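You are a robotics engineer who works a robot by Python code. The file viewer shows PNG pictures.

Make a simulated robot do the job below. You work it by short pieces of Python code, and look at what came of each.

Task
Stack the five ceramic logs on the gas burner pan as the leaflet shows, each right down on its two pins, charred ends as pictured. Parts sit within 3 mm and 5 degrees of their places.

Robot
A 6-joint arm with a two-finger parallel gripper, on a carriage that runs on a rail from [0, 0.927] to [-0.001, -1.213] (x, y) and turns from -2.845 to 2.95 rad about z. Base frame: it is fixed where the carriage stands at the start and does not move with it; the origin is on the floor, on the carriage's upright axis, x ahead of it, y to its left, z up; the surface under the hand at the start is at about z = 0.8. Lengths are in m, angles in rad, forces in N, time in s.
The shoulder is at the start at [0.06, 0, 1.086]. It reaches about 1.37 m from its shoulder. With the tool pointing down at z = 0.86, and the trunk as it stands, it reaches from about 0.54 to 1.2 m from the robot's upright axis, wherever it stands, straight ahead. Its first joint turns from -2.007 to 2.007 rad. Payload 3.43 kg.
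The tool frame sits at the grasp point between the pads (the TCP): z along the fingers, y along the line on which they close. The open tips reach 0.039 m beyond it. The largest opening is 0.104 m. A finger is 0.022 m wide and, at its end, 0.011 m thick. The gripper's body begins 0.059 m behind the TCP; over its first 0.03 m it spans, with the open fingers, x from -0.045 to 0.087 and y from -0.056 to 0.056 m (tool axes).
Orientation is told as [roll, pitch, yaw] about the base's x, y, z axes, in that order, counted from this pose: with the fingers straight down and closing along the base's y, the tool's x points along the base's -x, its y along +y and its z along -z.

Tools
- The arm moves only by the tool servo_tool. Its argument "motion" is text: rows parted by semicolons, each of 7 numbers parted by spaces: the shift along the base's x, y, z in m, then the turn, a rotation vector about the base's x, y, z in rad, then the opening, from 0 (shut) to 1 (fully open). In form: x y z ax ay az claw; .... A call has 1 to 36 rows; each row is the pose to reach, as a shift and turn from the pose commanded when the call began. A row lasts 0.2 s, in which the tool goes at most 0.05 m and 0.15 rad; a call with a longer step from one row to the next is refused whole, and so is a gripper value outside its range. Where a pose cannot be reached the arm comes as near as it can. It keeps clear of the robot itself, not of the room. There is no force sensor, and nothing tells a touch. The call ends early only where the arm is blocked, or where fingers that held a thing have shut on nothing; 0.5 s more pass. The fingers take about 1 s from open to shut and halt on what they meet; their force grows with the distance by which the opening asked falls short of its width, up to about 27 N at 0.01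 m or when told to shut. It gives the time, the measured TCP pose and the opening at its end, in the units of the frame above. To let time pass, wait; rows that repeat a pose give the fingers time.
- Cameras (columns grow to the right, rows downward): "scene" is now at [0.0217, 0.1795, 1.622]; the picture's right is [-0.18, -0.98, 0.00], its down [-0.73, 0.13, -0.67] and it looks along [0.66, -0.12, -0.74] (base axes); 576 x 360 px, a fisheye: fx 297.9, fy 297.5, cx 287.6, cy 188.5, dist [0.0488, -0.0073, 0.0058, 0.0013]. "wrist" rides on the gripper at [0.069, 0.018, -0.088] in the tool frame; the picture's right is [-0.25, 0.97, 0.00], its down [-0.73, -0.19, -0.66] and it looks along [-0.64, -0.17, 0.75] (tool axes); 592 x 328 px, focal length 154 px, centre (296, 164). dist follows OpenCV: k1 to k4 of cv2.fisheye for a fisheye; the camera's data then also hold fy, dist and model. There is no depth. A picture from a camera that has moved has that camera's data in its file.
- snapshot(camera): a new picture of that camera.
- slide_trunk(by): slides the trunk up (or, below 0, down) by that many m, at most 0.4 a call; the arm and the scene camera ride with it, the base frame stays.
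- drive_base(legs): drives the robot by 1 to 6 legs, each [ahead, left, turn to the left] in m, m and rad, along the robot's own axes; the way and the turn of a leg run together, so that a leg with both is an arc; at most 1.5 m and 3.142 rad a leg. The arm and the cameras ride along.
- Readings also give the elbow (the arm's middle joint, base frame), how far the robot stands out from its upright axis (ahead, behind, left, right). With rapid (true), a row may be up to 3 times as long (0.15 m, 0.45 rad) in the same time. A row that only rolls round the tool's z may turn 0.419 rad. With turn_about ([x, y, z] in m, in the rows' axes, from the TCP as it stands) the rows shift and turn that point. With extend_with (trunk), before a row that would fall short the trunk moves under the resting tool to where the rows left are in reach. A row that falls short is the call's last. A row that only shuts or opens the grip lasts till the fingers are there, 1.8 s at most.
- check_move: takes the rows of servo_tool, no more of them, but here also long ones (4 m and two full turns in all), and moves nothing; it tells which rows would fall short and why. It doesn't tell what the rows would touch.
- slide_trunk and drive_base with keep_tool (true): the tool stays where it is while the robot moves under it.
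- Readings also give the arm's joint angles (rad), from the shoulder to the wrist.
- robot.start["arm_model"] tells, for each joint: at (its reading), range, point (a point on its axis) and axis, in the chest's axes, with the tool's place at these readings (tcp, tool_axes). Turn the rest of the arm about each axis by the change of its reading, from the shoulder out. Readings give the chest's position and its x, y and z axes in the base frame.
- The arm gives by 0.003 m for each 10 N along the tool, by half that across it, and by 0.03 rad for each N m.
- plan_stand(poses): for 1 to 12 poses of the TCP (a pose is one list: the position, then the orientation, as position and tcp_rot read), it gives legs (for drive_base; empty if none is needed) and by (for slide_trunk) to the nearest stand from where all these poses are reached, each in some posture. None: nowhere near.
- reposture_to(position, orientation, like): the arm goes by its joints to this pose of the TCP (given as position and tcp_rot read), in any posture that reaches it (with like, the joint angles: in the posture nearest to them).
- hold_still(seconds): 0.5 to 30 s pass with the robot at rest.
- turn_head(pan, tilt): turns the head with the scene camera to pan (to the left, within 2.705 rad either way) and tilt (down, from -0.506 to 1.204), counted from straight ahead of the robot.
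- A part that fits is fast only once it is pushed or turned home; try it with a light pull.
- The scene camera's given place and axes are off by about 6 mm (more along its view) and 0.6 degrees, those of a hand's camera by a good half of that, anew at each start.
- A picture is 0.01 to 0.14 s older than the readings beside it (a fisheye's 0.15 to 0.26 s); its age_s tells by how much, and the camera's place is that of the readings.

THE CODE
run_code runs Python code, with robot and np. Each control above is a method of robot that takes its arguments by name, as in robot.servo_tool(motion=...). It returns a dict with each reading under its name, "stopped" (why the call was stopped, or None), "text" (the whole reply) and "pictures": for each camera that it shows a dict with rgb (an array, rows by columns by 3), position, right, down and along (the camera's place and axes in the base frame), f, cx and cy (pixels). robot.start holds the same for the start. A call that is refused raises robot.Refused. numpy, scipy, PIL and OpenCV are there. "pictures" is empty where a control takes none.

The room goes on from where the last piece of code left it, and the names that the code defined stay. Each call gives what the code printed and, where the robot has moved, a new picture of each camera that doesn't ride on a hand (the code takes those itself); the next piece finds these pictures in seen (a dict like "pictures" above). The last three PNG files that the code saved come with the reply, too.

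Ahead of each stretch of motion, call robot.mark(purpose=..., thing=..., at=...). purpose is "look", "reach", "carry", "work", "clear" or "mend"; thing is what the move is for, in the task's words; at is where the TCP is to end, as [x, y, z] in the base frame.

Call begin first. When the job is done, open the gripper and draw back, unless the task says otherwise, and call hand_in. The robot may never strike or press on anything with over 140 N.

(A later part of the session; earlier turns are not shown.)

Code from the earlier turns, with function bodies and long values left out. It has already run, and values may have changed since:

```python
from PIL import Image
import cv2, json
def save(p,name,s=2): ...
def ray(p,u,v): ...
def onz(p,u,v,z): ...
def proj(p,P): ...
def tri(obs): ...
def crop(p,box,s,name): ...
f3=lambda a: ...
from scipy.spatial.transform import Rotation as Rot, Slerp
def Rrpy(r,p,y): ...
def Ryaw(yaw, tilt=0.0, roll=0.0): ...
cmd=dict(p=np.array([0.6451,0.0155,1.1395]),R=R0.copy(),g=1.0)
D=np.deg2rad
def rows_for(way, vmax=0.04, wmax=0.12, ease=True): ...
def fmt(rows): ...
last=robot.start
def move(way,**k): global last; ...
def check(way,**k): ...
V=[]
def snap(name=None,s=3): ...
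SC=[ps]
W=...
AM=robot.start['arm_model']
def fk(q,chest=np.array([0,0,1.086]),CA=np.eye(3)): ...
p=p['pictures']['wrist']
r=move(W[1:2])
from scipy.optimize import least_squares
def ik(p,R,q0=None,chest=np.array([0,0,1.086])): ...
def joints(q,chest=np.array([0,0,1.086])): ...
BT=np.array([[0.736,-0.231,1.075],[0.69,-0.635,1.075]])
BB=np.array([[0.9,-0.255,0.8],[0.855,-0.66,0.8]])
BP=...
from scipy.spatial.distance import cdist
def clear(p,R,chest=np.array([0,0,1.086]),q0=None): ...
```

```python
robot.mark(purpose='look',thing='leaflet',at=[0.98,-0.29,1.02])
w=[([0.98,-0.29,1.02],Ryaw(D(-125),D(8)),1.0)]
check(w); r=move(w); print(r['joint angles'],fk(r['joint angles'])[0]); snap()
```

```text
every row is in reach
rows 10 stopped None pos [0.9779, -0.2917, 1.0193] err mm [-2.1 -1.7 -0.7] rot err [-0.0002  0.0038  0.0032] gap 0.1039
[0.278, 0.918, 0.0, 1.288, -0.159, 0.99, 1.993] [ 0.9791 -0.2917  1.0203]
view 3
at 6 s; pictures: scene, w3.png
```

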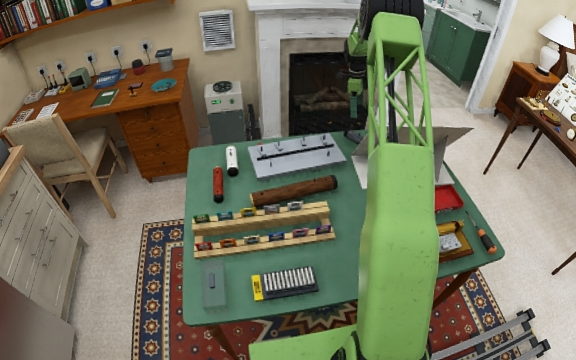

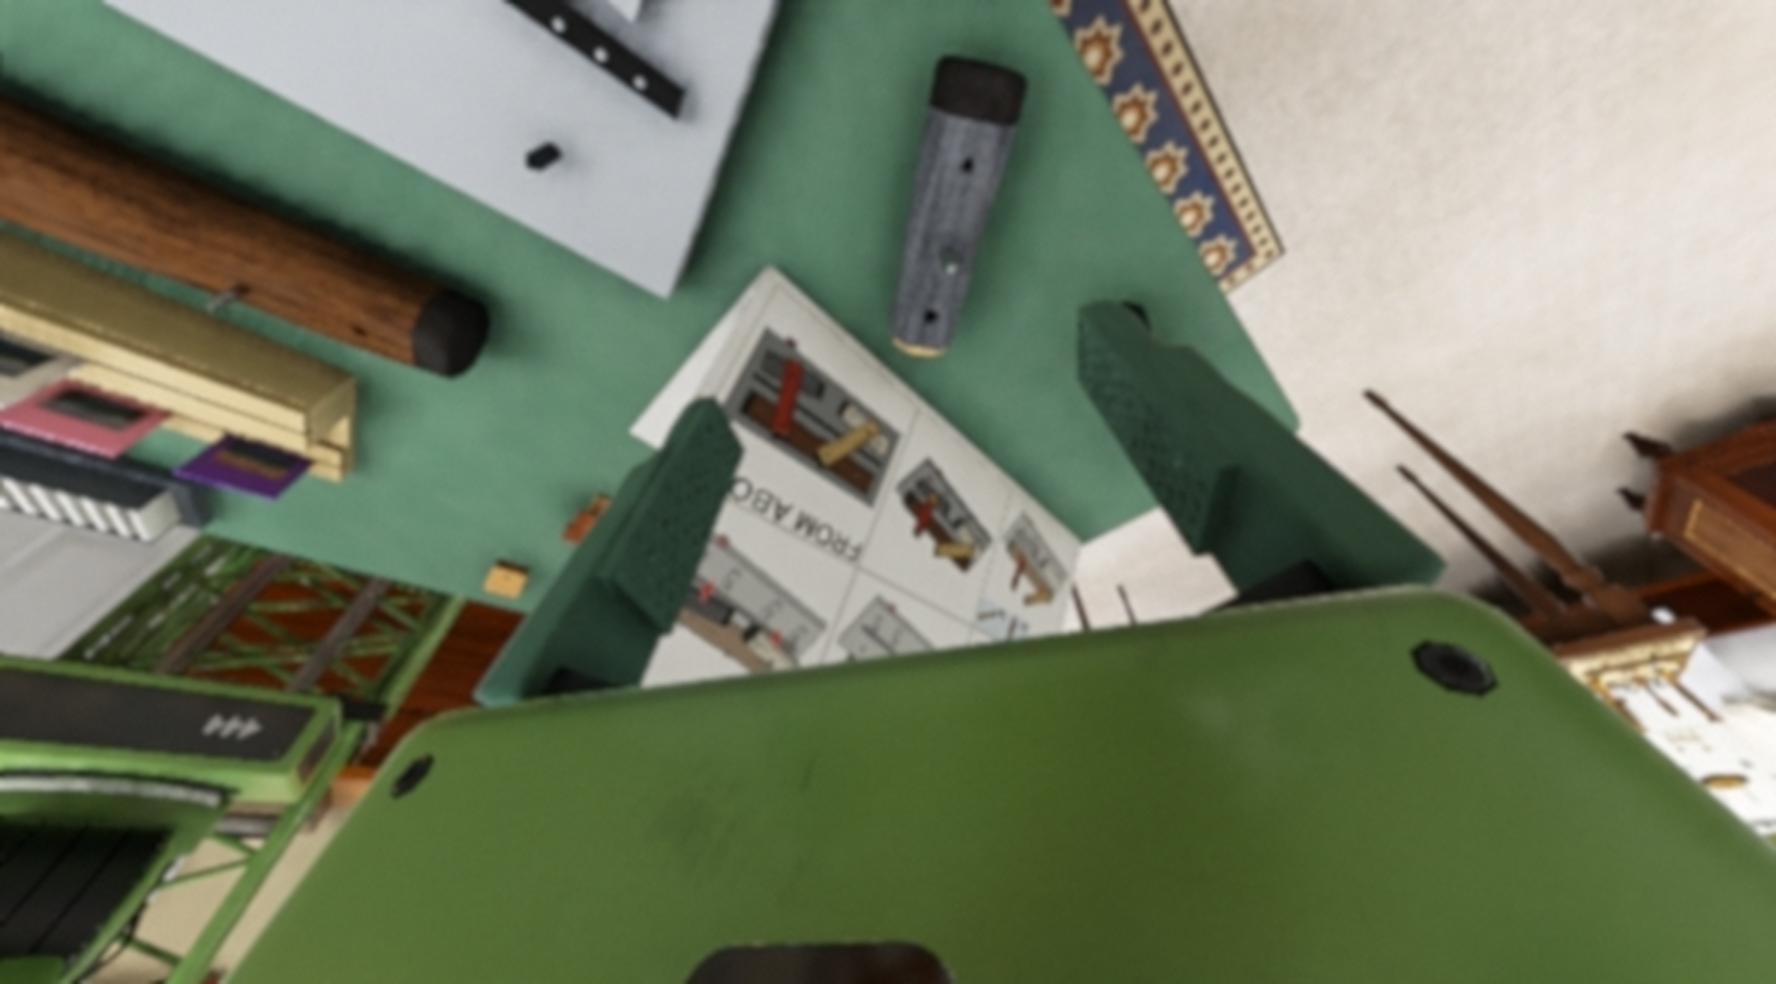

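```python
SC.append(seen['scene'])
b0=onz(V[3],f3(771),f3(267),0.802); b1=onz(V[3],f3(1083),f3(545),0.802); print(b0,b1)
print(tri([(V[3],f3(771),f3(267)),(V[2],f3(815),f3(513))]))
up=BT[0]-b0; ex=(b0-b1); up-=ex*(up@ex)/(ex@ex); print(np.linalg.norm(ex),np.linalg.norm(up))
def warp(p,O,ex,ey,w,h,interp=cv2.INTER_CUBIC):
    a,b=np.meshgrid(np.arange(w),np.arange(h)); P=O+a[...,None]*ex+b[...,None]*ey
    uv=proj(p,P).astype(np.float32); return cv2.remap(p['rgb'],uv[...,0],uv[...,1],interp)
def leaf(p,name): Image.fromarray(warp(p,b1+up*1.03-ex*.02,ex/1400,-up/1100,1460,1170)).save(name)
leaf(V[3],'a.png')
mask=np.zeros((328,592),np.uint8)
for poly in ([(225,984),(400,735),(430,712),(1420,585),(1490,600),(1776,830),(1776,984)],[(478,700),(630,462),(700,395),(722,400),(748,450),(640,695)],[(1078,305),(1115,298),(1200,345),(1450,560),(1440,595),(1235,605),(1078,385)]):
    cv2.fillPoly(mask,[np.int32(np.array(poly)/3)],255)
Rt=Rrpy(*V[0]['read']['tcp_rot']); CAMt=np.array([0.0685,0.0165,-0.087]); CAMR=Rt.T@np.array([V[0]['right'],V[0]['down'],V[0]['along']]).T
def fake(p,R):
    C=R@CAMR; return dict(position=np.array(p)+R@CAMt,right=C[:,0],down=C[:,1],along=C[:,2],f=153.9,cx=296,cy=164,rgb=np.dstack([255-mask//2]*3))
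out=[]
cands=[([0.92,-0.42,1.08],-150,25),([0.90,-0.43,1.08],-150,40),([0.87,-0.44,1.09],-150,40),([0.88,-0.45,1.09],-170,45),([0.84,-0.45,1.12],-150,25),([0.85,-0.45,1.10],-170,40)]
for pp,y,t in cands:
    f=fake(pp,Ryaw(D(y),D(t))); im=f['rgb'].copy()
    for a in np.linspace(0,1,4): cv2.polylines(im,[np.int32(proj(f,np.linspace(b1+a*ex,b1+a*ex+up,20)).clip(-2000,2000))],False,(255,0,0))
    for b in np.linspace(0,1,3): cv2.polylines(im,[np.int32(proj(f,np.linspace(b1+b*up,b0+b*up,20)).clip(-2000,2000))],False,(255,0,0))
    out.append(im); print(pp,y,t,clear(pp,Ryaw(D(y),D(t)))); check([(pp,Ryaw(D(y),D(t)),1)])
Image.fromarray(np.vstack([np.hstack(out[:3]),np.hstack(out[3:])])).save('b.png')
```

```text
[ 0.9037 -0.268   0.802 ] [ 0.8567 -0.6979  0.802 ]
(array([ 0.9021, -0.2686,  0.8006]), [array([-0.03,  0.56]), array([ 0.33, -0.18])])
0.4324572726476874 0.3219961209419621
[0.92, -0.42, 1.08] -150 25 (array([ 0.38,  0.94,  0.  ,  1.13, -0.35,  1.36,  2.36]), np.float64(0.0), 'forearm', np.float64(0.294), 'hand', np.float64(0.148))
would fall short: row 6 (row 6: the arm would meet the robot's body; short by 0.011 m and 0.035 rad; no clear posture reaches the last pose from here; it does with the tool turned by [-0.209, -0.122, 0.105] rad about the base axes; with extend_with the robot looks for a place from which the rows are in reach)
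[0.9, -0.43, 1.08] -150 40 (array([ 0.36,  0.99,  0.  ,  1.09, -0.52,  1.55,  2.4 ]), np.float64(0.0), 'forearm', np.float64(0.276), 'hand', np.float64(0.129))
every row is in reach
[0.87, -0.44, 1.09] -150 40 (array([ 0.38,  0.94,  0.  ,  1.18, -0.53,  1.51,  2.41]), np.float64(0.0), 'forearm', np.float64(0.28), 'hand', np.float64(0.109))
would fall short: row 7, 8 (row 7: the arm would meet the robot's body; short by 0.004 m and 0.017 rad; no clear posture reaches the last pose from here; it does with the tool turned by [-0.175, -0.105, 0.175] rad about the base axes; with extend_with the robot looks for a place from which the rows are in reach)
[0.88, -0.45, 1.09] -170 45 (array([ 0.41,  1.05,  0.  ,  0.96, -0.41,  1.81,  2.6 ]), np.float64(0.0), 'forearm', np.float64(0.263), 'hand', np.float64(0.115))
would fall short: row 8, 9, 10 (row 8: the arm would meet the robot's body; short by 0.017 m and 0.087 rad; no clear posture reaches the last pose from here; it does with the tool turned by [-0.175, -0.035, 0.192] rad about the base axes; with extend_with the robot looks for a place from which the rows are in reach)
[0.84, -0.45, 1.12] -150 25 (array([ 0.44,  0.82,  0.  ,  1.32, -0.37,  1.28,  2.33]), np.float64(0.0), 'forearm', np.float64(0.306), 'hand', np.float64(0.103))
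would fall short: row 5, 6, 7, 8 (row 5: the arm would meet the robot's body; short by 0.011 m and 0.017 rad; no clear posture reaches the last pose from here; it does with the tool turned by [-0.471, 0.157, 0.157] rad about the base axes; with extend_with the robot looks for a place from which the rows are in reach)
[0.85, -0.45, 1.1] -170 40 (array([ 0.43,  0.96,  0.  ,  1.11, -0.38,  1.67,  2.61]), np.float64(0.0), 'forearm', np.float64(0.282), 'hand', np.float64(0.095))
would fall short: row 7, 8, 9, 10 (row 7: the arm would meet the robot's body; short by 0.012 m and 0.052 rad; no clear posture reaches the last pose from here; it does with the tool turned by [-0.401, -0.07, 0.332] rad about the base axes; with extend_with the robot looks for a place from which the rows are in reach)
at 6 s; pictures: scene, a.png, b.png
```

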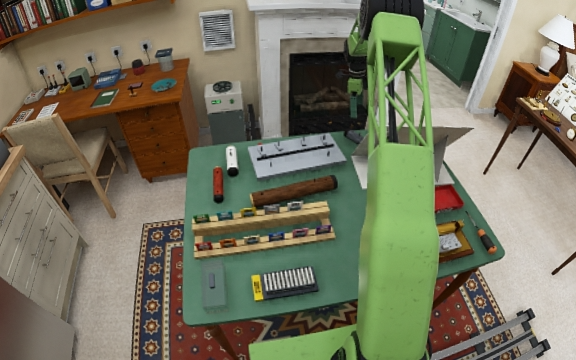

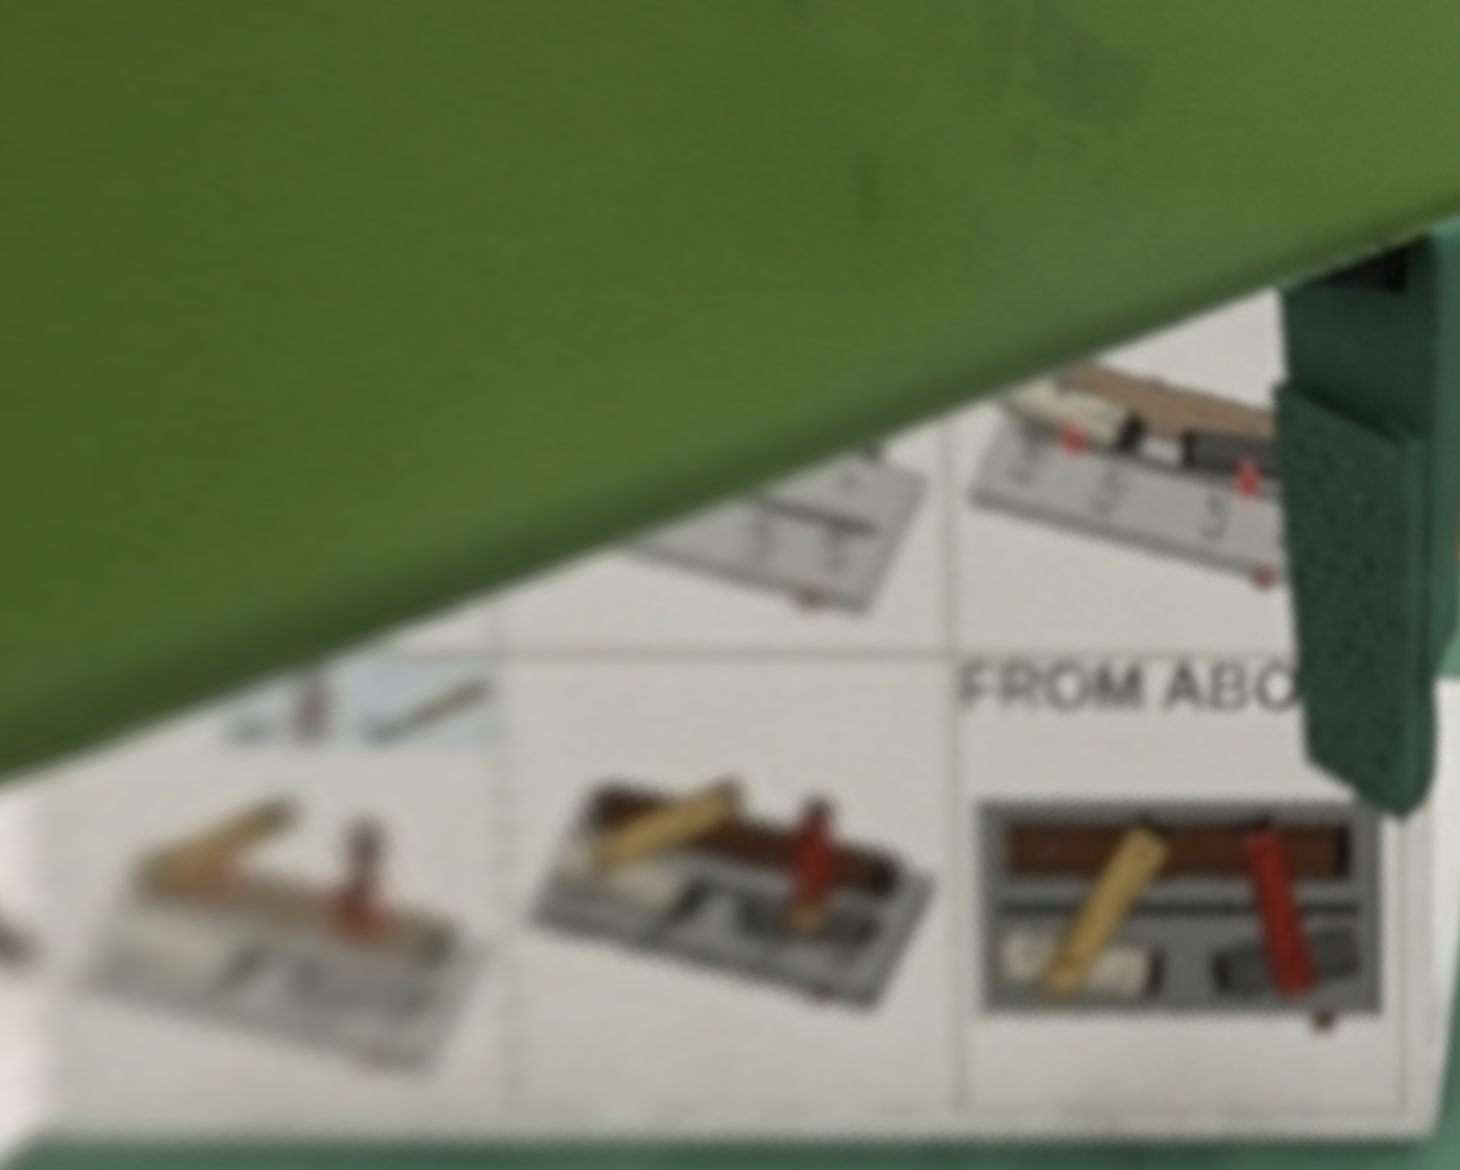

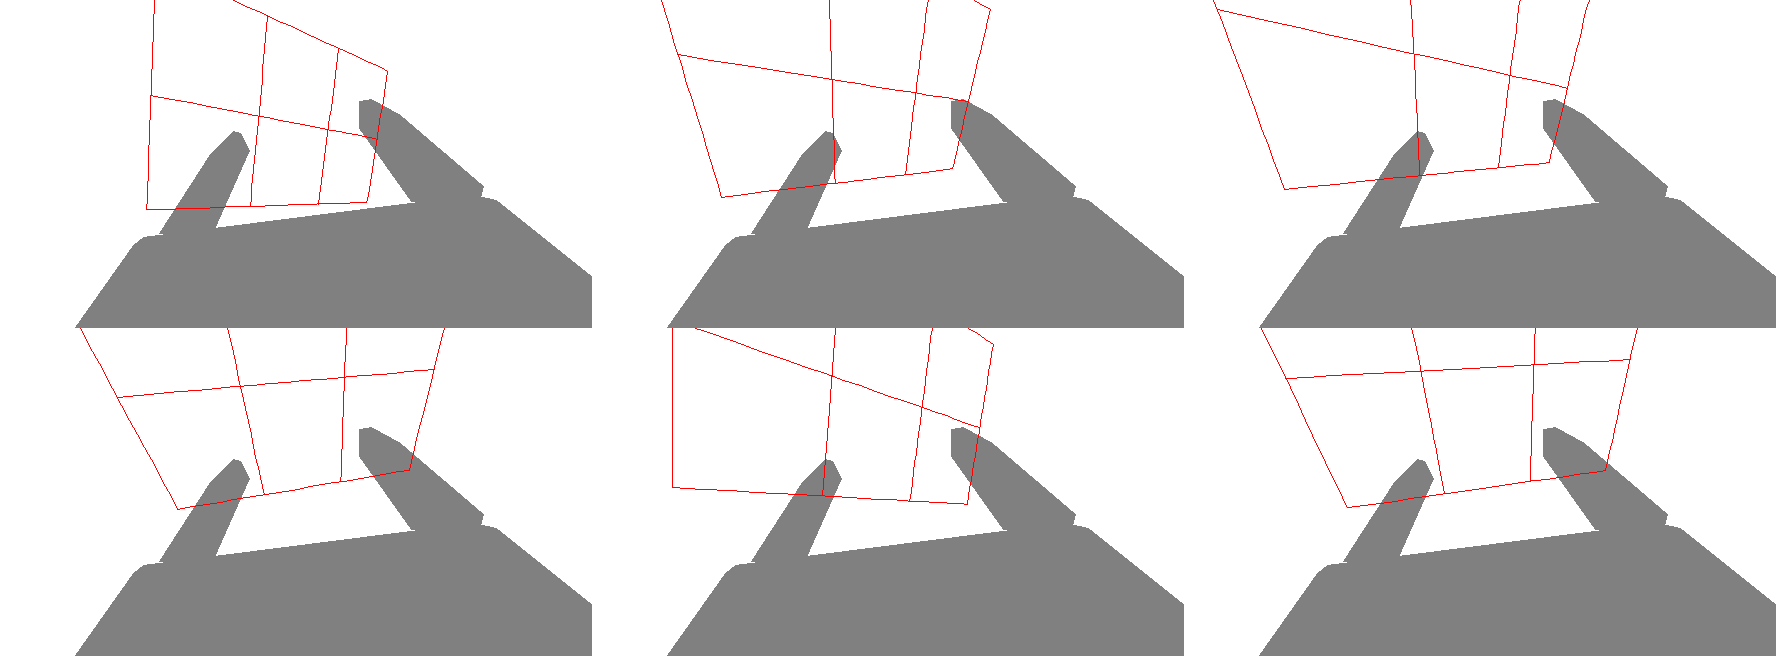

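```python
w=[([0.895,-0.485,1.065],Ryaw(D(-149),D(42)),1.0)]
print(clear(w[0][0],w[0][1]))
t=robot.check_move(motion=fmt(rows_for(w)))['text']; print(t)
if t.startswith('every'):
    robot.mark(purpose='look',thing='leaflet',at=w[0][0])
    r=move(w); print(r['joint angles'],fk(r['joint angles'])[0]); p=snap(); leaf(p,'a.png')
```

```text
(array([ 0.41,  1.03,  0.  ,  1.03, -0.57,  1.56,  2.35]), np.float64(0.0), 'forearm', np.float64(0.257), 'hand', np.float64(0.122))
would fall short: row 6, 7, 8 (row 6: the arm would meet the robot's body; short by 0.007 m and 0.017 rad; no clear posture reaches the last pose from here; it does with the tool turned by [-0.209, 0.087, 0.122] rad about the base axes; with extend_with the robot looks for a place from which the rows are in reach)
at 6 s; pictures: scene
```

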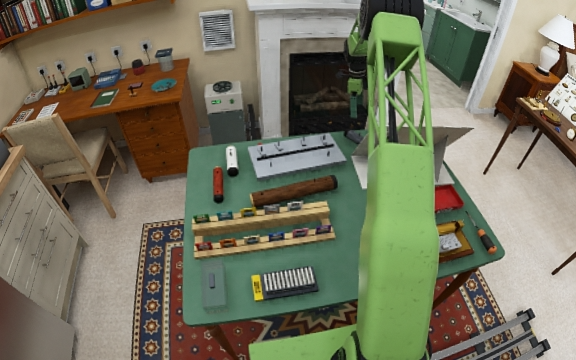

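```python
def chk1(p,R):
    rv=Rot.from_matrix(R@cmd['R'].T).as_rotvec()
    return robot.check_move(motion=fmt([np.r_[np.array(p)-cmd['p'],rv,1]]))['text']
print('white',onz(V[1],f3(1338),f3(275),0.845),onz(V[1],f3(1323),f3(405),0.845),'red',onz(V[1],f3(1483),f3(160),0.835),onz(V[0],f3(1253),f3(283),0.835))
print('tan',onz(V[3],f3(1135),f3(310),0.82),onz(V[2],f3(902),f3(650),0.82),onz(V[1],f3(494),f3(662),0.82))
for n,p,y in [('white',[0.97,0.26,0.85],0),('red',[0.81,0.31,0.85],0),('tan',[1.0,-0.53,0.85],-90),('grey',[0.98,-0.32,0.85],-130),('brown',[0.73,0,0.85],-80),('a',[1.0,-0.4,0.85],-90),('b',[1.0,-0.45,0.85],-90)]:
    print(n,chk1(p,Ryaw(D(y))),clear(p,Ryaw(D(y))))
P=[[0.97,0.26,0.85,0,0,0],[0.81,0.31,0.85,0,0,0],[1.0,-0.53,0.85,0,0,-1.57],[1.0,-0.53,1.0,0,0,-1.57],[0.895,-0.485,1.065,0,-D(42),D(-165)]]
print(robot.plan_stand(poses=P)['text'])
```

```text
white [0.8884 0.2247 0.845 ] [0.9772 0.2253 0.845 ] red [0.865  0.2876 0.835 ] [0.7654 0.2866 0.835 ]
tan [ 1.0365 -0.4574  0.82  ] [ 1.0114 -0.4399  0.82  ] [ 0.9659 -0.6243  0.82  ]
white every row is in reach (array([-0.28,  1.05,  0.  ,  1.41,  0.  ,  0.68,  0.28]), np.float64(0.0), 'forearm', np.float64(0.477), 'hand', np.float64(0.52))
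red would fall short: row 1 (row 1: the arm would meet the robot's body; short by 0.021 m and 0.07 rad; no clear posture reaches the last pose from here; it does with the tool turned by [0.0, 0.262, 0.0] rad about the base axes; with extend_with the robot looks for a place from which the rows are in reach) (array([-0.39,  0.93,  0.  ,  1.79, -0.  ,  0.43,  0.39]), np.float64(0.0), 'forearm', np.float64(0.526), 'hand', np.float64(0.546))
tan would fall short: row 1 (row 1: the arm would meet the robot's body; short by 0.186 m and 0.384 rad; no clear posture reaches the last pose from here; with extend_with the robot looks for a place from which the rows are in reach) (array([0.51, 1.23, 0.  , 0.91, 0.  , 1.  , 1.06]), np.float64(0.0), 'forearm', np.float64(0.133), 'hand', np.float64(0.13))
grey every row is in reach (array([0.33, 1.08, 0.  , 1.32, 0.  , 0.74, 1.93]), np.float64(0.0), 'forearm', np.float64(0.163), 'hand', np.float64(0.088))
brown every row is in reach (array([ 0.  ,  0.84,  0.  ,  2.13, -0.  ,  0.17,  1.4 ]), np.float64(0.0), 'forearm', np.float64(0.231), 'hand', np.float64(0.231))
a would fall short: row 1 (row 1: the arm would meet the robot's body; short by 0.052 m and 0.157 rad; no clear posture reaches the last pose from here; it does with the tool turned by [-0.262, 0.0, 0.0] rad about the base axes; with extend_with the robot looks for a place from which the rows are in reach) (array([0.4 , 1.14, 0.  , 1.16, 0.  , 0.85, 1.17]), np.float64(0.0), 'forearm', np.float64(0.16), 'hand', np.float64(0.116))
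b would fall short: row 1 (row 1: the arm would meet the robot's body; short by 0.109 m and 0.279 rad; no clear posture reaches the last pose from here; it does with the tool turned by [-0.524, 0.0, 0.0] rad about the base axes; with extend_with the robot looks for a place from which the rows are in reach) (array([0.45, 1.17, 0.  , 1.07, 0.  , 0.9 , 1.12]), np.float64(0.0), 'forearm', np.float64(0.153), 'hand', np.float64(0.121))
legs: None
by: None
at 6 s; pictures: scene
```

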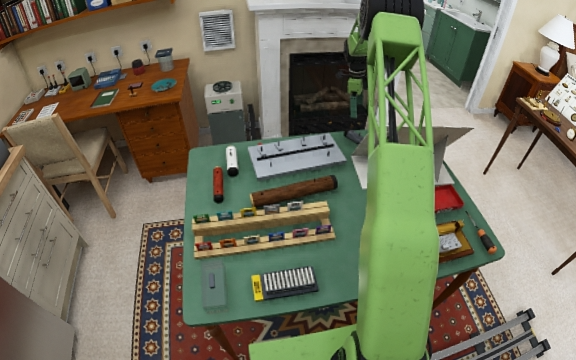

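```python
def go(way,**k):
    t=robot.check_move(motion=fmt(rows_for(way,**k)))['text']
    if not t.startswith('every'): raise RuntimeError(t)
    r=move(way,**k); print(r['joint angles']); return r
w=[([0.885,-0.42,1.075],Ryaw(D(-150),D(42)),1.0)]
print(clear(w[0][0],w[0][1]))
robot.mark(purpose='look',thing='leaflet',at=w[0][0])
r=go(w); print(fk(r['joint angles'])[0]); p=snap(); leaf(p,'a.png')
```

```text
(array([ 0.35,  0.97,  0.  ,  1.16, -0.54,  1.54,  2.43]), np.float64(0.0), 'forearm', np.float64(0.27), 'hand', np.float64(0.112))
rows 8 stopped None pos [0.885, -0.4175, 1.0756] err mm [0.  2.5 0.6] rot err [-0.0013 -0.0008 -0.0057] gap 0.1039
[0.351, 0.97, 0.0, 1.154, -0.538, 1.546, 2.435]
[ 0.8853 -0.4191  1.0761]
view 4
at 9 s; pictures: scene, w4.png, a.png
```

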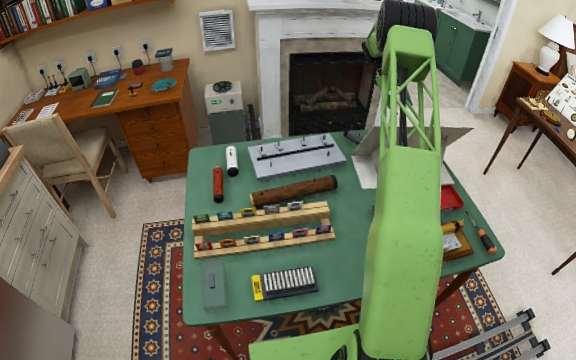

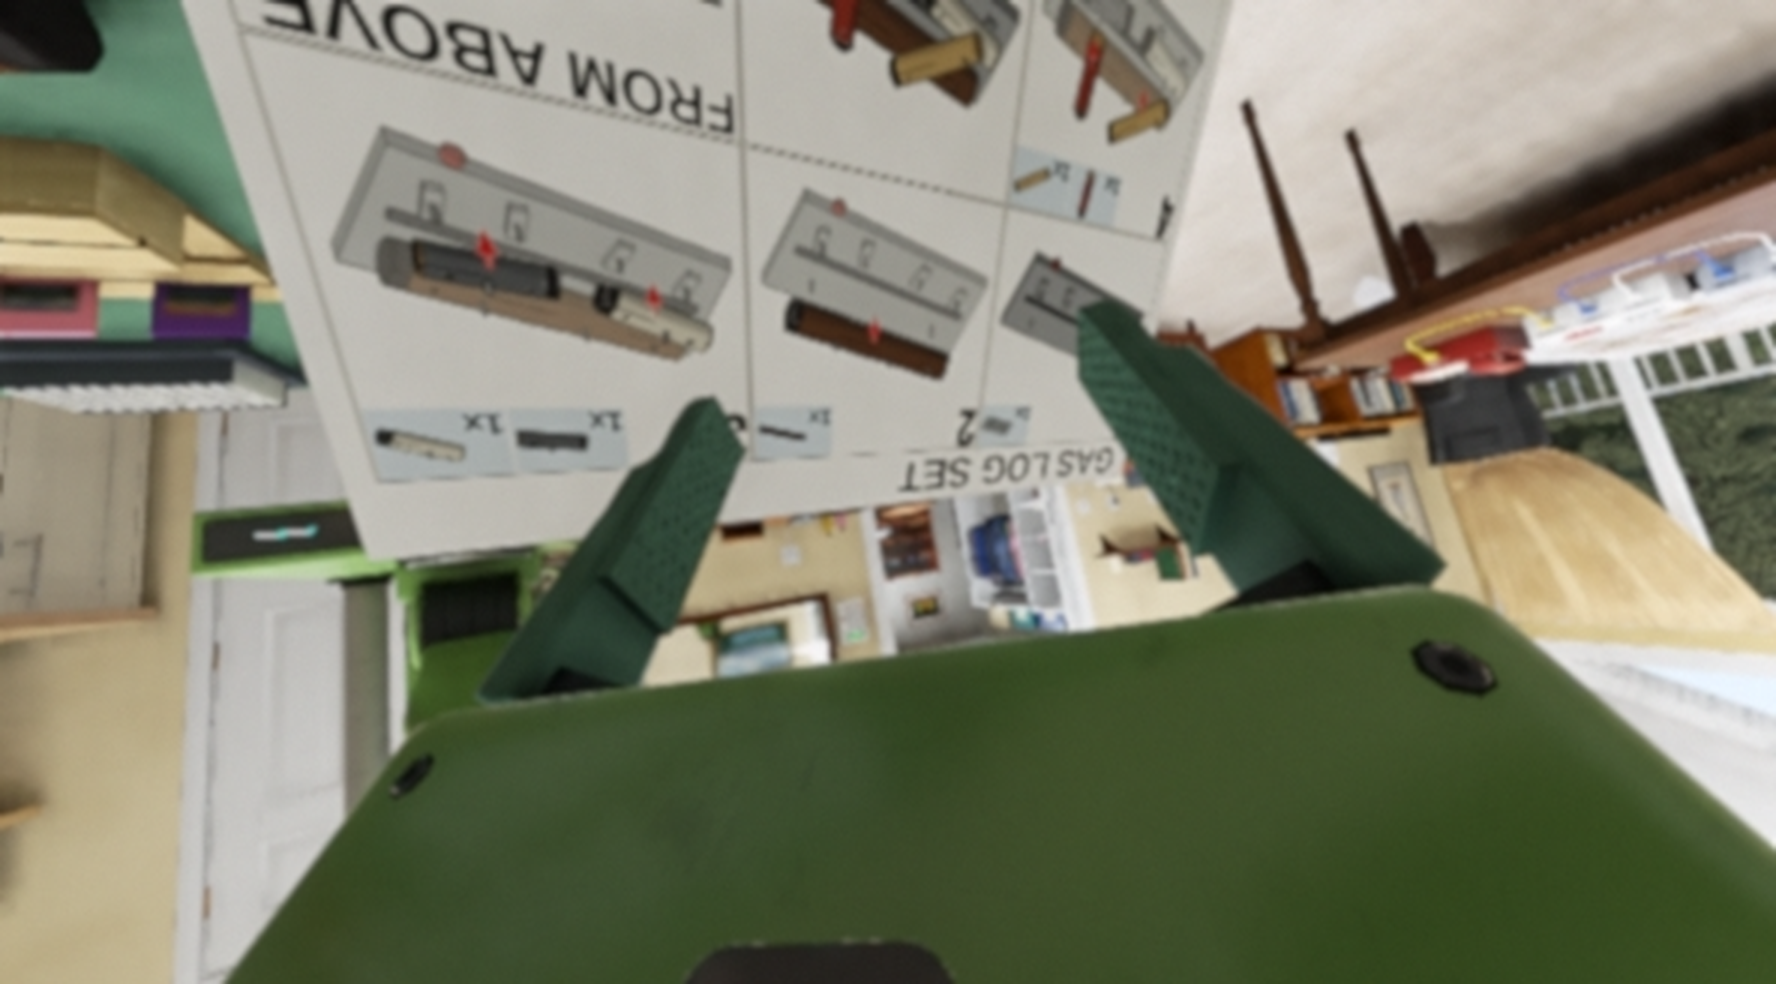

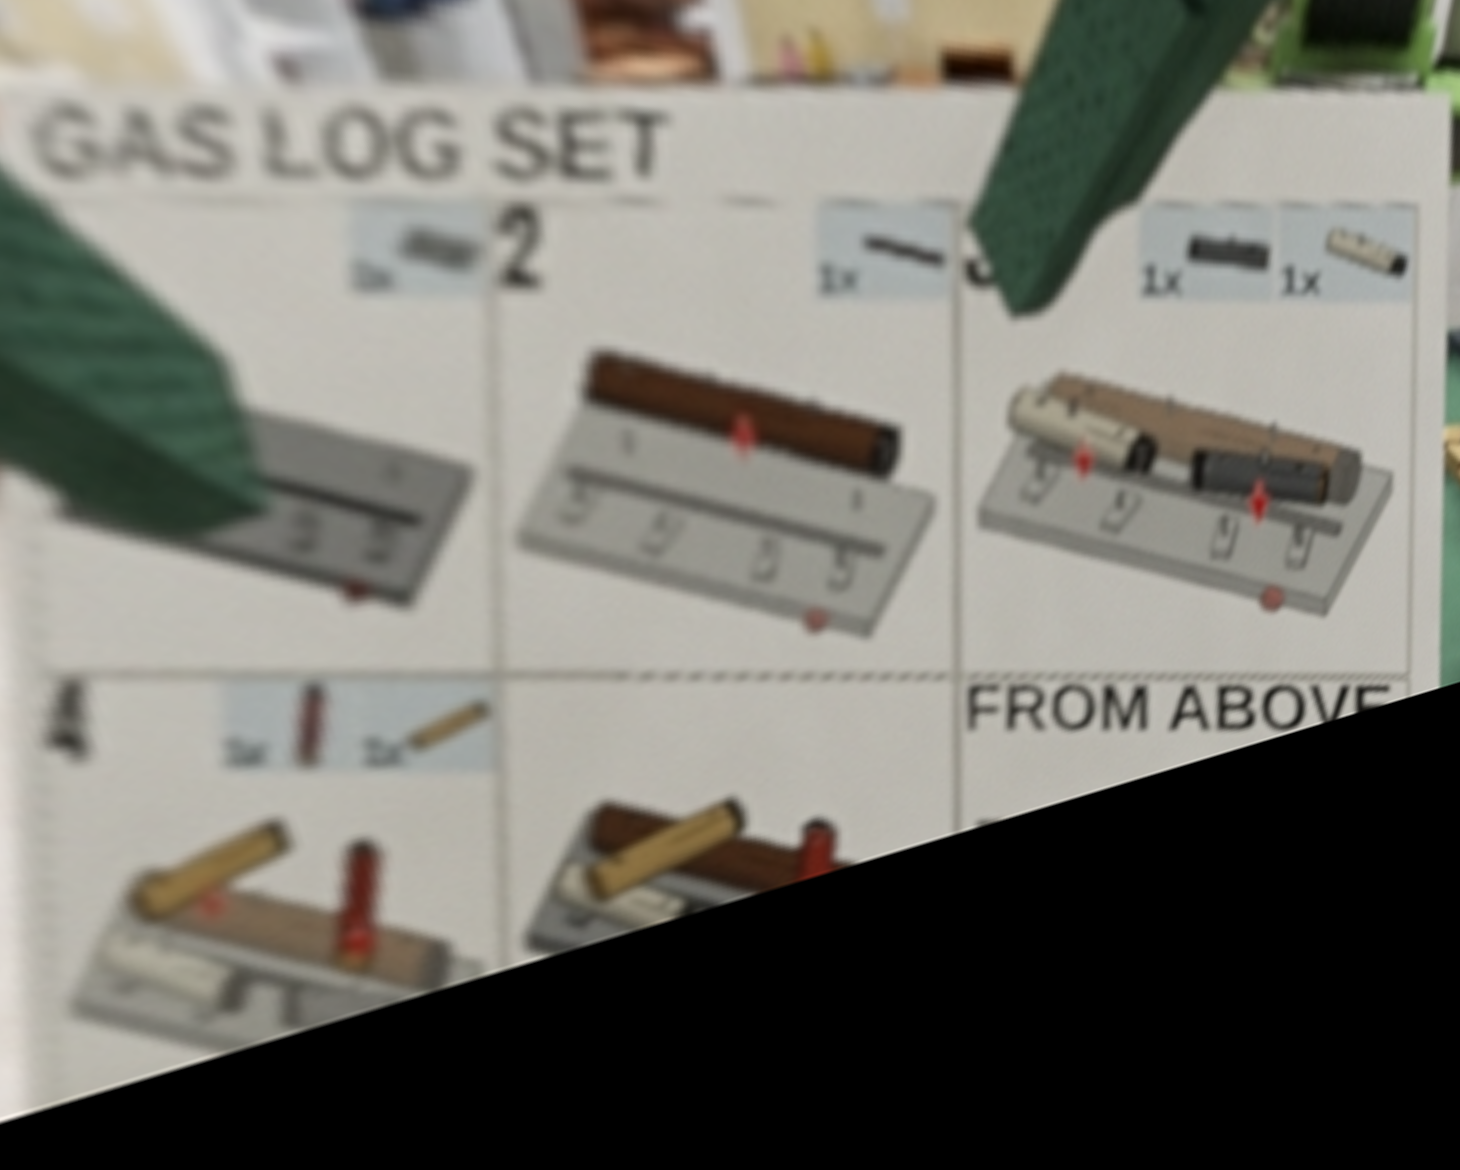

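```python
SC.append(seen['scene'])
def top(p,x0,x1,y0,y1,z,res=0.0004,grid=0.02):
    w=int((y1-y0)/res); h=int((x1-x0)/res)
    im=warp(p,np.array([x1,y1,z]),np.array([0,-res,0]),np.array([-res,0,0]),w,h).copy()
    if grid:
        for x in np.arange(np.ceil(x0/grid)*grid,x1,grid):
            r=int(round((x1-x)/res)); cv2.line(im,(0,r),(12,r),(255,255,0)); cv2.putText(im,'%.2f'%x,(14,r+4),0,0.4,(255,255,0))
        for y in np.arange(np.ceil(y0/grid)*grid,y1,grid):
            c=int(round((y1-y)/res)); cv2.line(im,(c,0),(c,12),(255,255,0)); cv2.putText(im,'%.2f'%y,(c-16,24),0,0.4,(255,255,0))
    return im
def tiles(items,half=16,s=12,cols=4,name='a.png',marks=None,gain=1):
    T=[]
    for k,it in enumerate(items):
        vi,u,v=it[:3]; p=V[vi] if isinstance(vi,int) else vi
        u0=int(round(u))-half; v0=int(round(v))-half
        im=np.array(Image.fromarray(p['rgb']).crop((u0,v0,u0+2*half+1,v0+2*half+1)).resize(((2*half+1)*s,)*2,Image.BICUBIC))
        if gain!=1: im=np.uint8(255*(im/255.)**(1/gain))
        for q in range(2*half+1):
            c=int((q+.5)*s)
            if (u0+q)%5==0: cv2.line(im,(c,0),(c,8),(255,255,0)); cv2.putText(im,str(u0+q),(c-12,20),0,0.4,(255,255,0))
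            if (v0+q)%5==0: cv2.line(im,(0,c),(8,c),(255,255,0)); cv2.putText(im,str(v0+q),(10,c+4),0,0.4,(255,255,0))
        for m in (it[3] if len(it)>3 else []): cv2.drawMarker(im,(int(round((m[0]-u0+.5)*s-.5)),int(round((m[1]-v0+.5)*s-.5))),(0,255,255),cv2.MARKER_CROSS,7)
        T.append(im)
    while len(T)%cols: T.append(T[0]*0)
    Image.fromarray(np.vstack([np.hstack(T[i:i+cols]) for i in range(0,len(T),cols)])).save(name)
tiles([(3,181,52),(3,322,55),(3,313,97),(3,76,99),(2,355,16),(2,333,111),(2,269,141),(2,150,66),(1,303,33),(1,231,93),(1,494,53),(0,353,90)],gain=1.3)
Image.fromarray(top(V[2],0.68,1.1,-0.4,0.1,0.82)).save('b.png')
Image.fromarray(top(V[1],0.68,1.1,-0.3,0.35,0.82)).save('c.png')
```

```text
at 9 s; pictures: a.png, b.png, c.png
```

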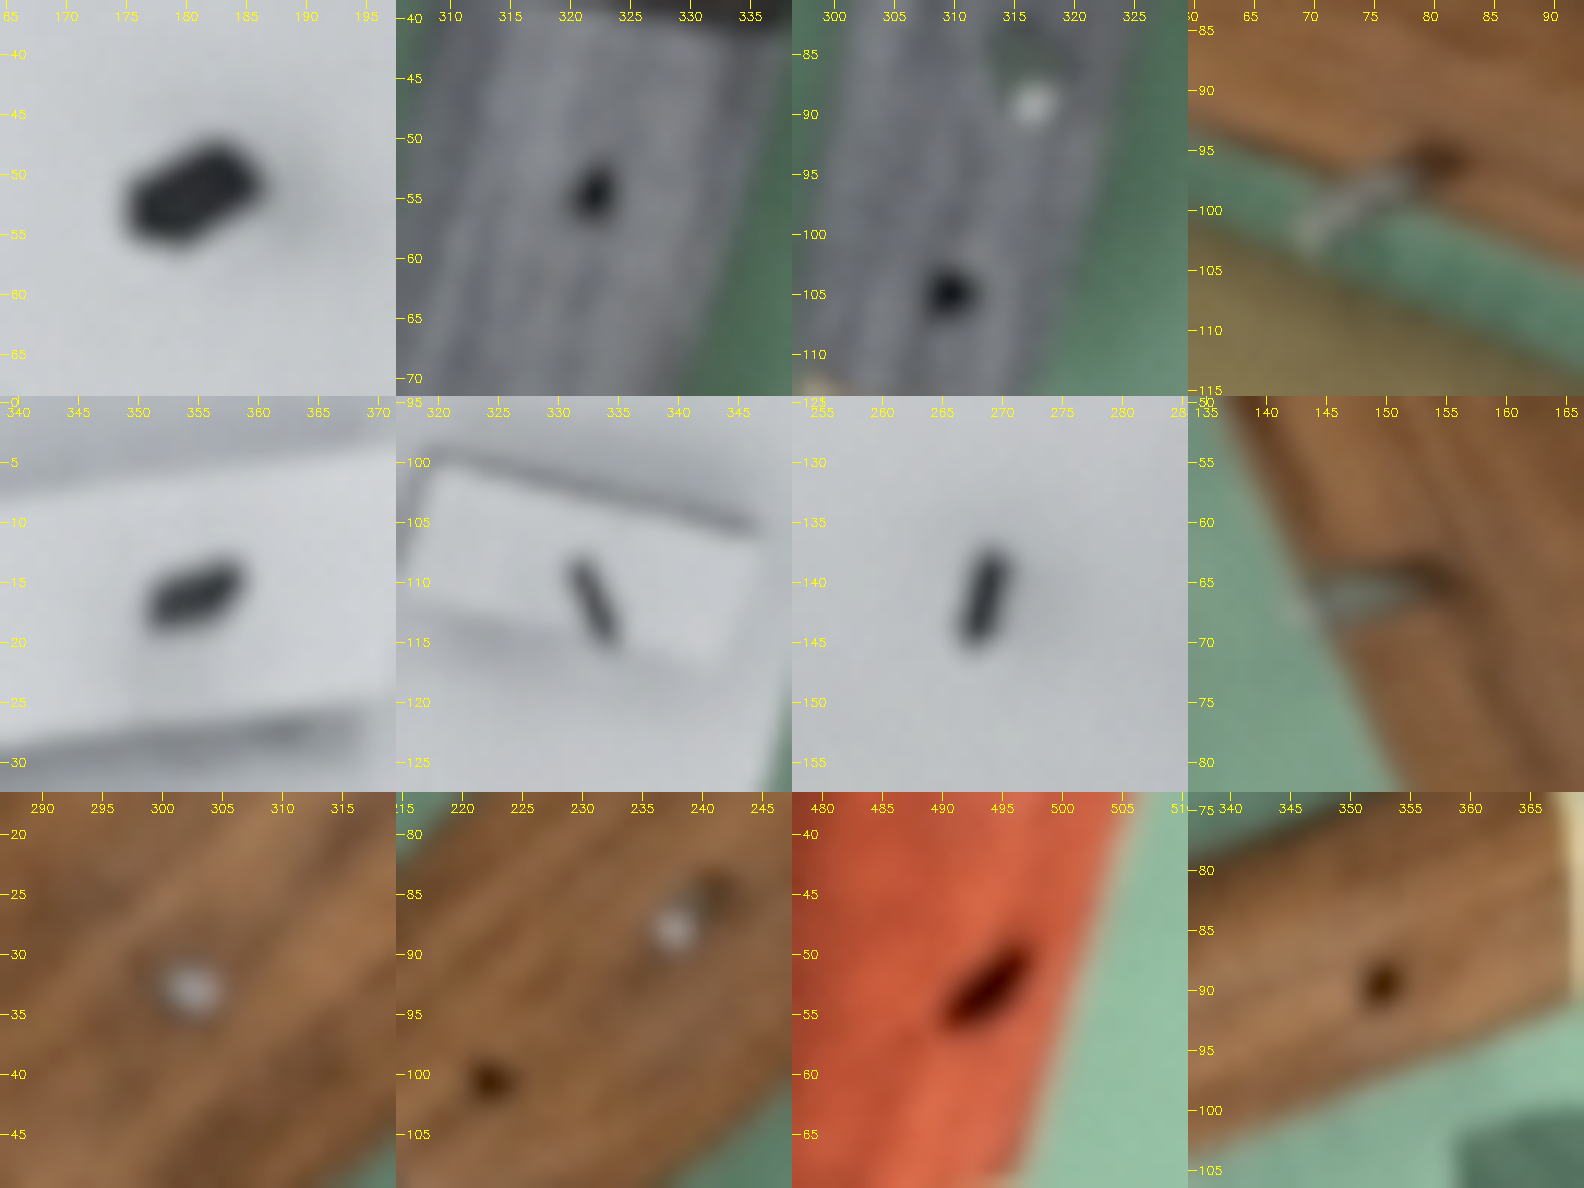

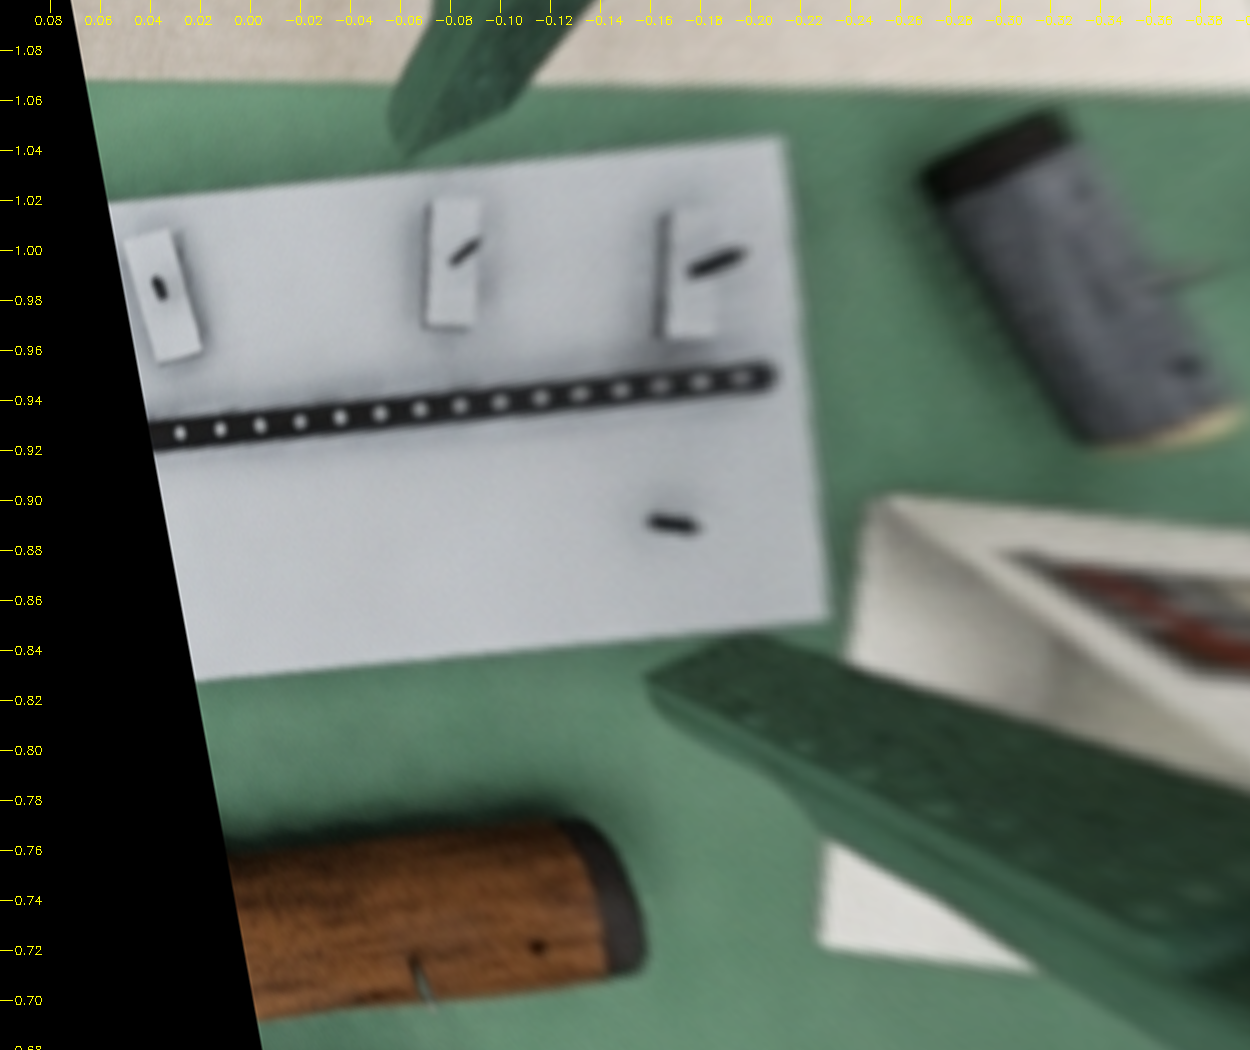

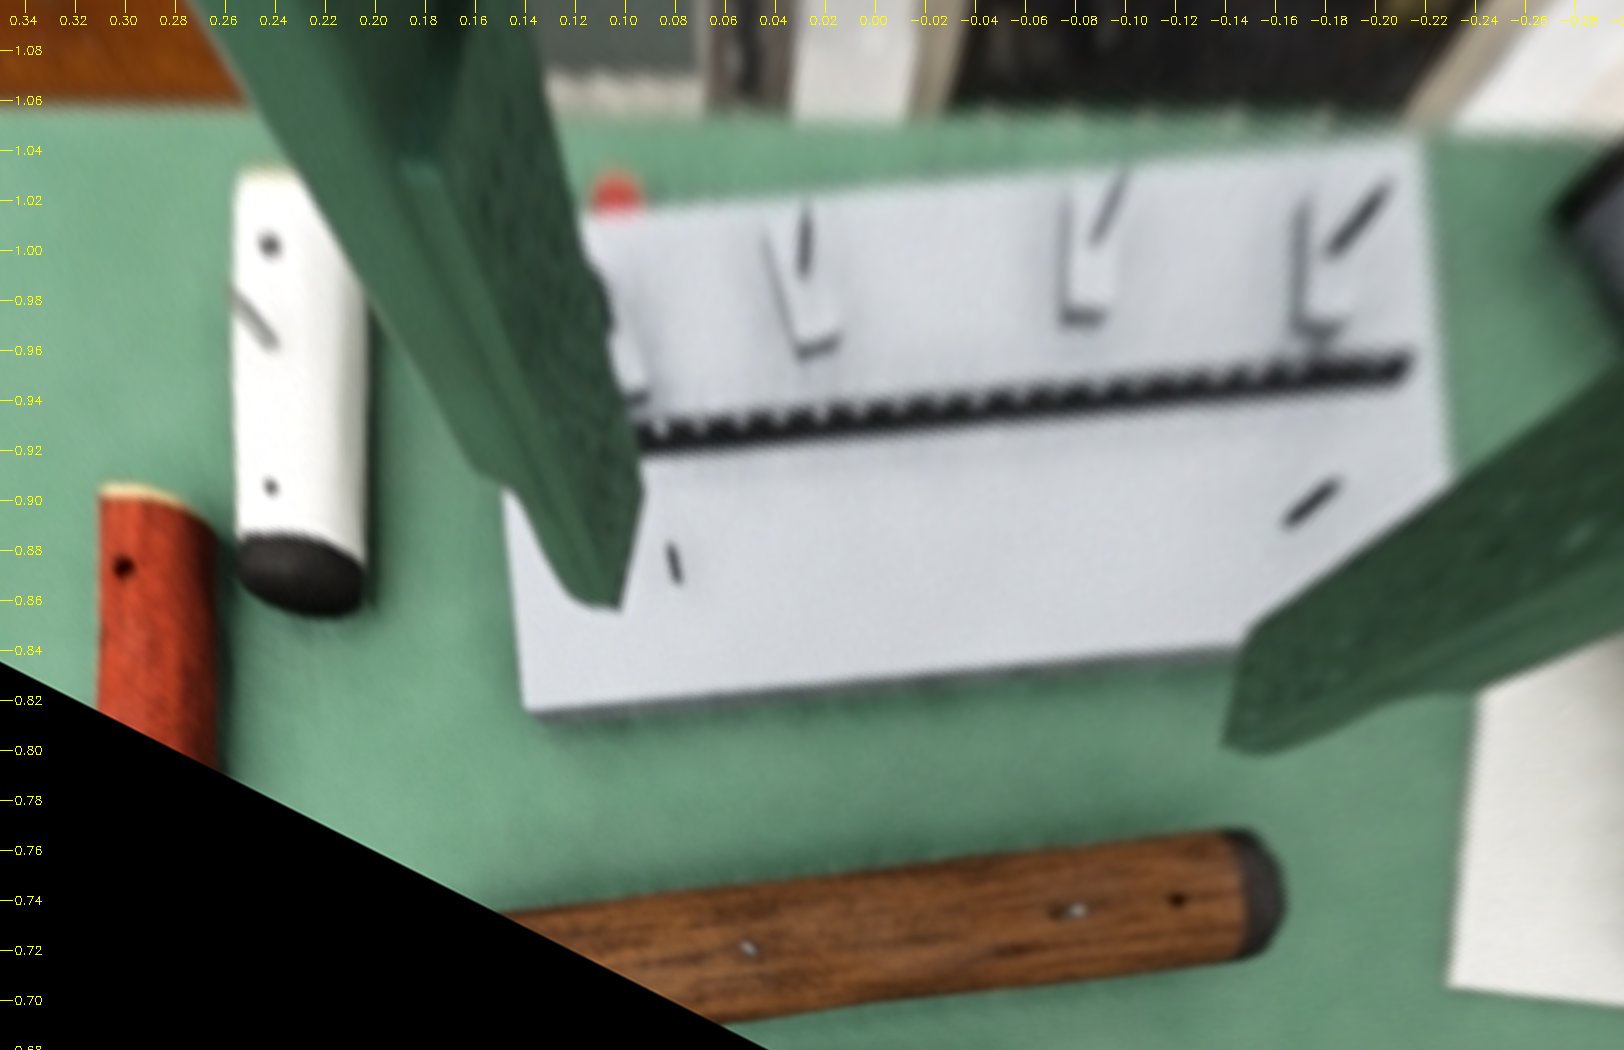

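```python
def CR(p):
    M=np.array([p['right'],p['down'],p['along']]).T; U,_,Vt=np.linalg.svd(M); return U@Vt
for q in V:
    rd=q['read']; Rt=Rrpy(*rd['tcp_rot']); t,Rf=fk(rd['joint angles'],np.array([0,0,1.086]),np.array(rd['chest axes']).T)
    print(Rt.T@(q['position']-np.array(rd['position'])),Rf.T@(q['position']-t),Rot.from_matrix(Rt.T@CR(q)@CAMR.T).as_rotvec(),Rot.from_matrix(Rf.T@CR(q)@CAMR.T).as_rotvec(),rd['chest position'])
print(V[2]['position'].tolist(),V[2]['right'].tolist())
tiles([(i,484,222) for i in range(5)]+[(i,137,258) for i in range(5)]+[(i,366,106) for i in range(5)]+[(i,237,140) for i in range(5)],half=18,s=8,cols=5)
```

```text
[ 0.0681  0.0164 -0.0872] [ 0.0677  0.0175 -0.0871] [-0. -0.  0.] [0.001  0.0016 0.0011] [0.0005, 0.0008, 1.0859]
[ 0.0688  0.016  -0.0864] [ 0.0694  0.0168 -0.0874] [-0.0013 -0.0015  0.0015] [-0.0005 -0.0001  0.0019] [0.0003, 0.0008, 1.0859]
[ 0.0679  0.0182 -0.0865] [ 0.0688  0.0172 -0.0882] [-0.0003  0.0011 -0.0021] [-0.0002  0.0016  0.0005] [0.0005, 0.0008, 1.0859]
[ 0.0692  0.0181 -0.0887] [ 0.0688  0.017  -0.0877] [0.0011 0.0002 0.0022] [ 0.0012 -0.0005  0.0005] [0.0006, 0.0007, 1.0859]
[ 0.0683  0.0188 -0.0879] [ 0.069   0.0174 -0.0879] [-0.0019  0.0025  0.0002] [-0.0006  0.0021  0.0004] [0.0005, 0.0008, 1.0859]
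[0.9152, 0.0104, 1.0874] [0.9837, 0.1798, -0.0019]
at 9 s; pictures: a.png
```

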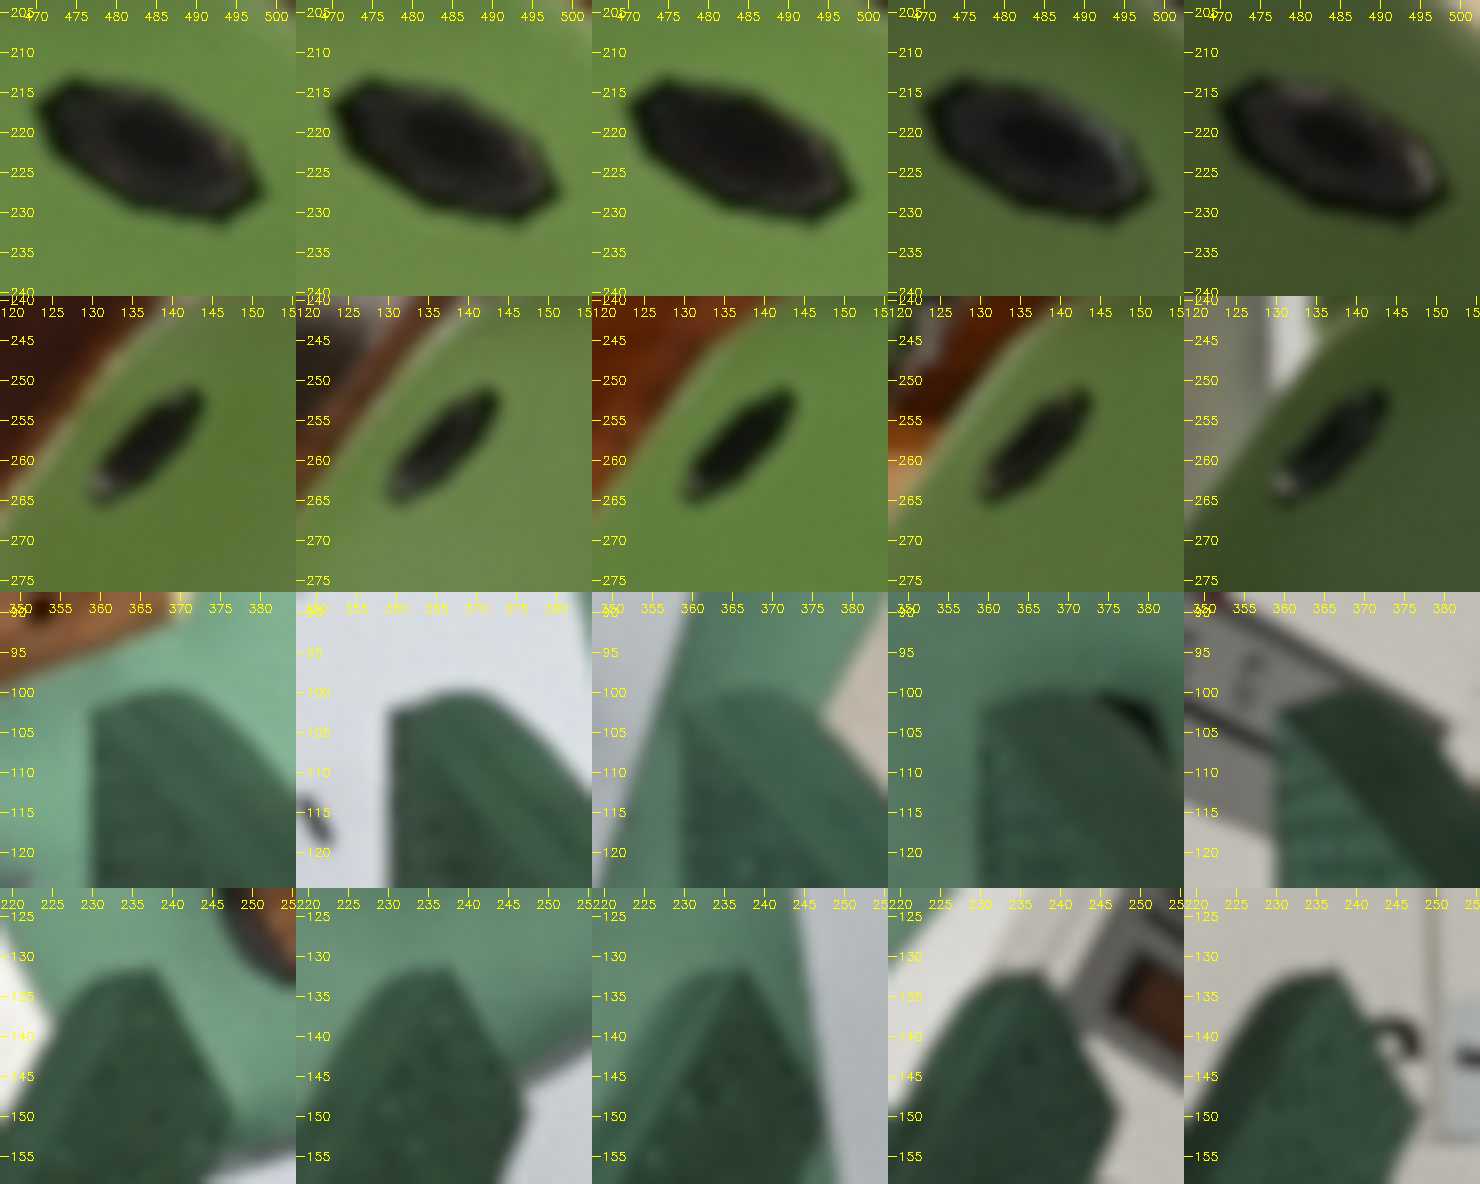

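```python
robot.mark(purpose='reach',thing='brown ceramic log',at=[0.726,0.015,0.845])
r=go([([0.91,-0.2,1.03],Ryaw(D(-120),D(22)),1.0),([0.88,0.07,0.95],Ryaw(D(-84)),1.0)]); p=snap()
```

```text
rows 14 stopped None pos [0.878, 0.0714, 0.9511] err mm [-2.   1.4  1.1] rot err [-0.0022  0.0018 -0.0019] gap 0.1039
[-0.087, 0.813, 0.0, 1.756, -0.003, 0.576, 1.555]
view 5
at 12 s; pictures: scene, w5.png
```

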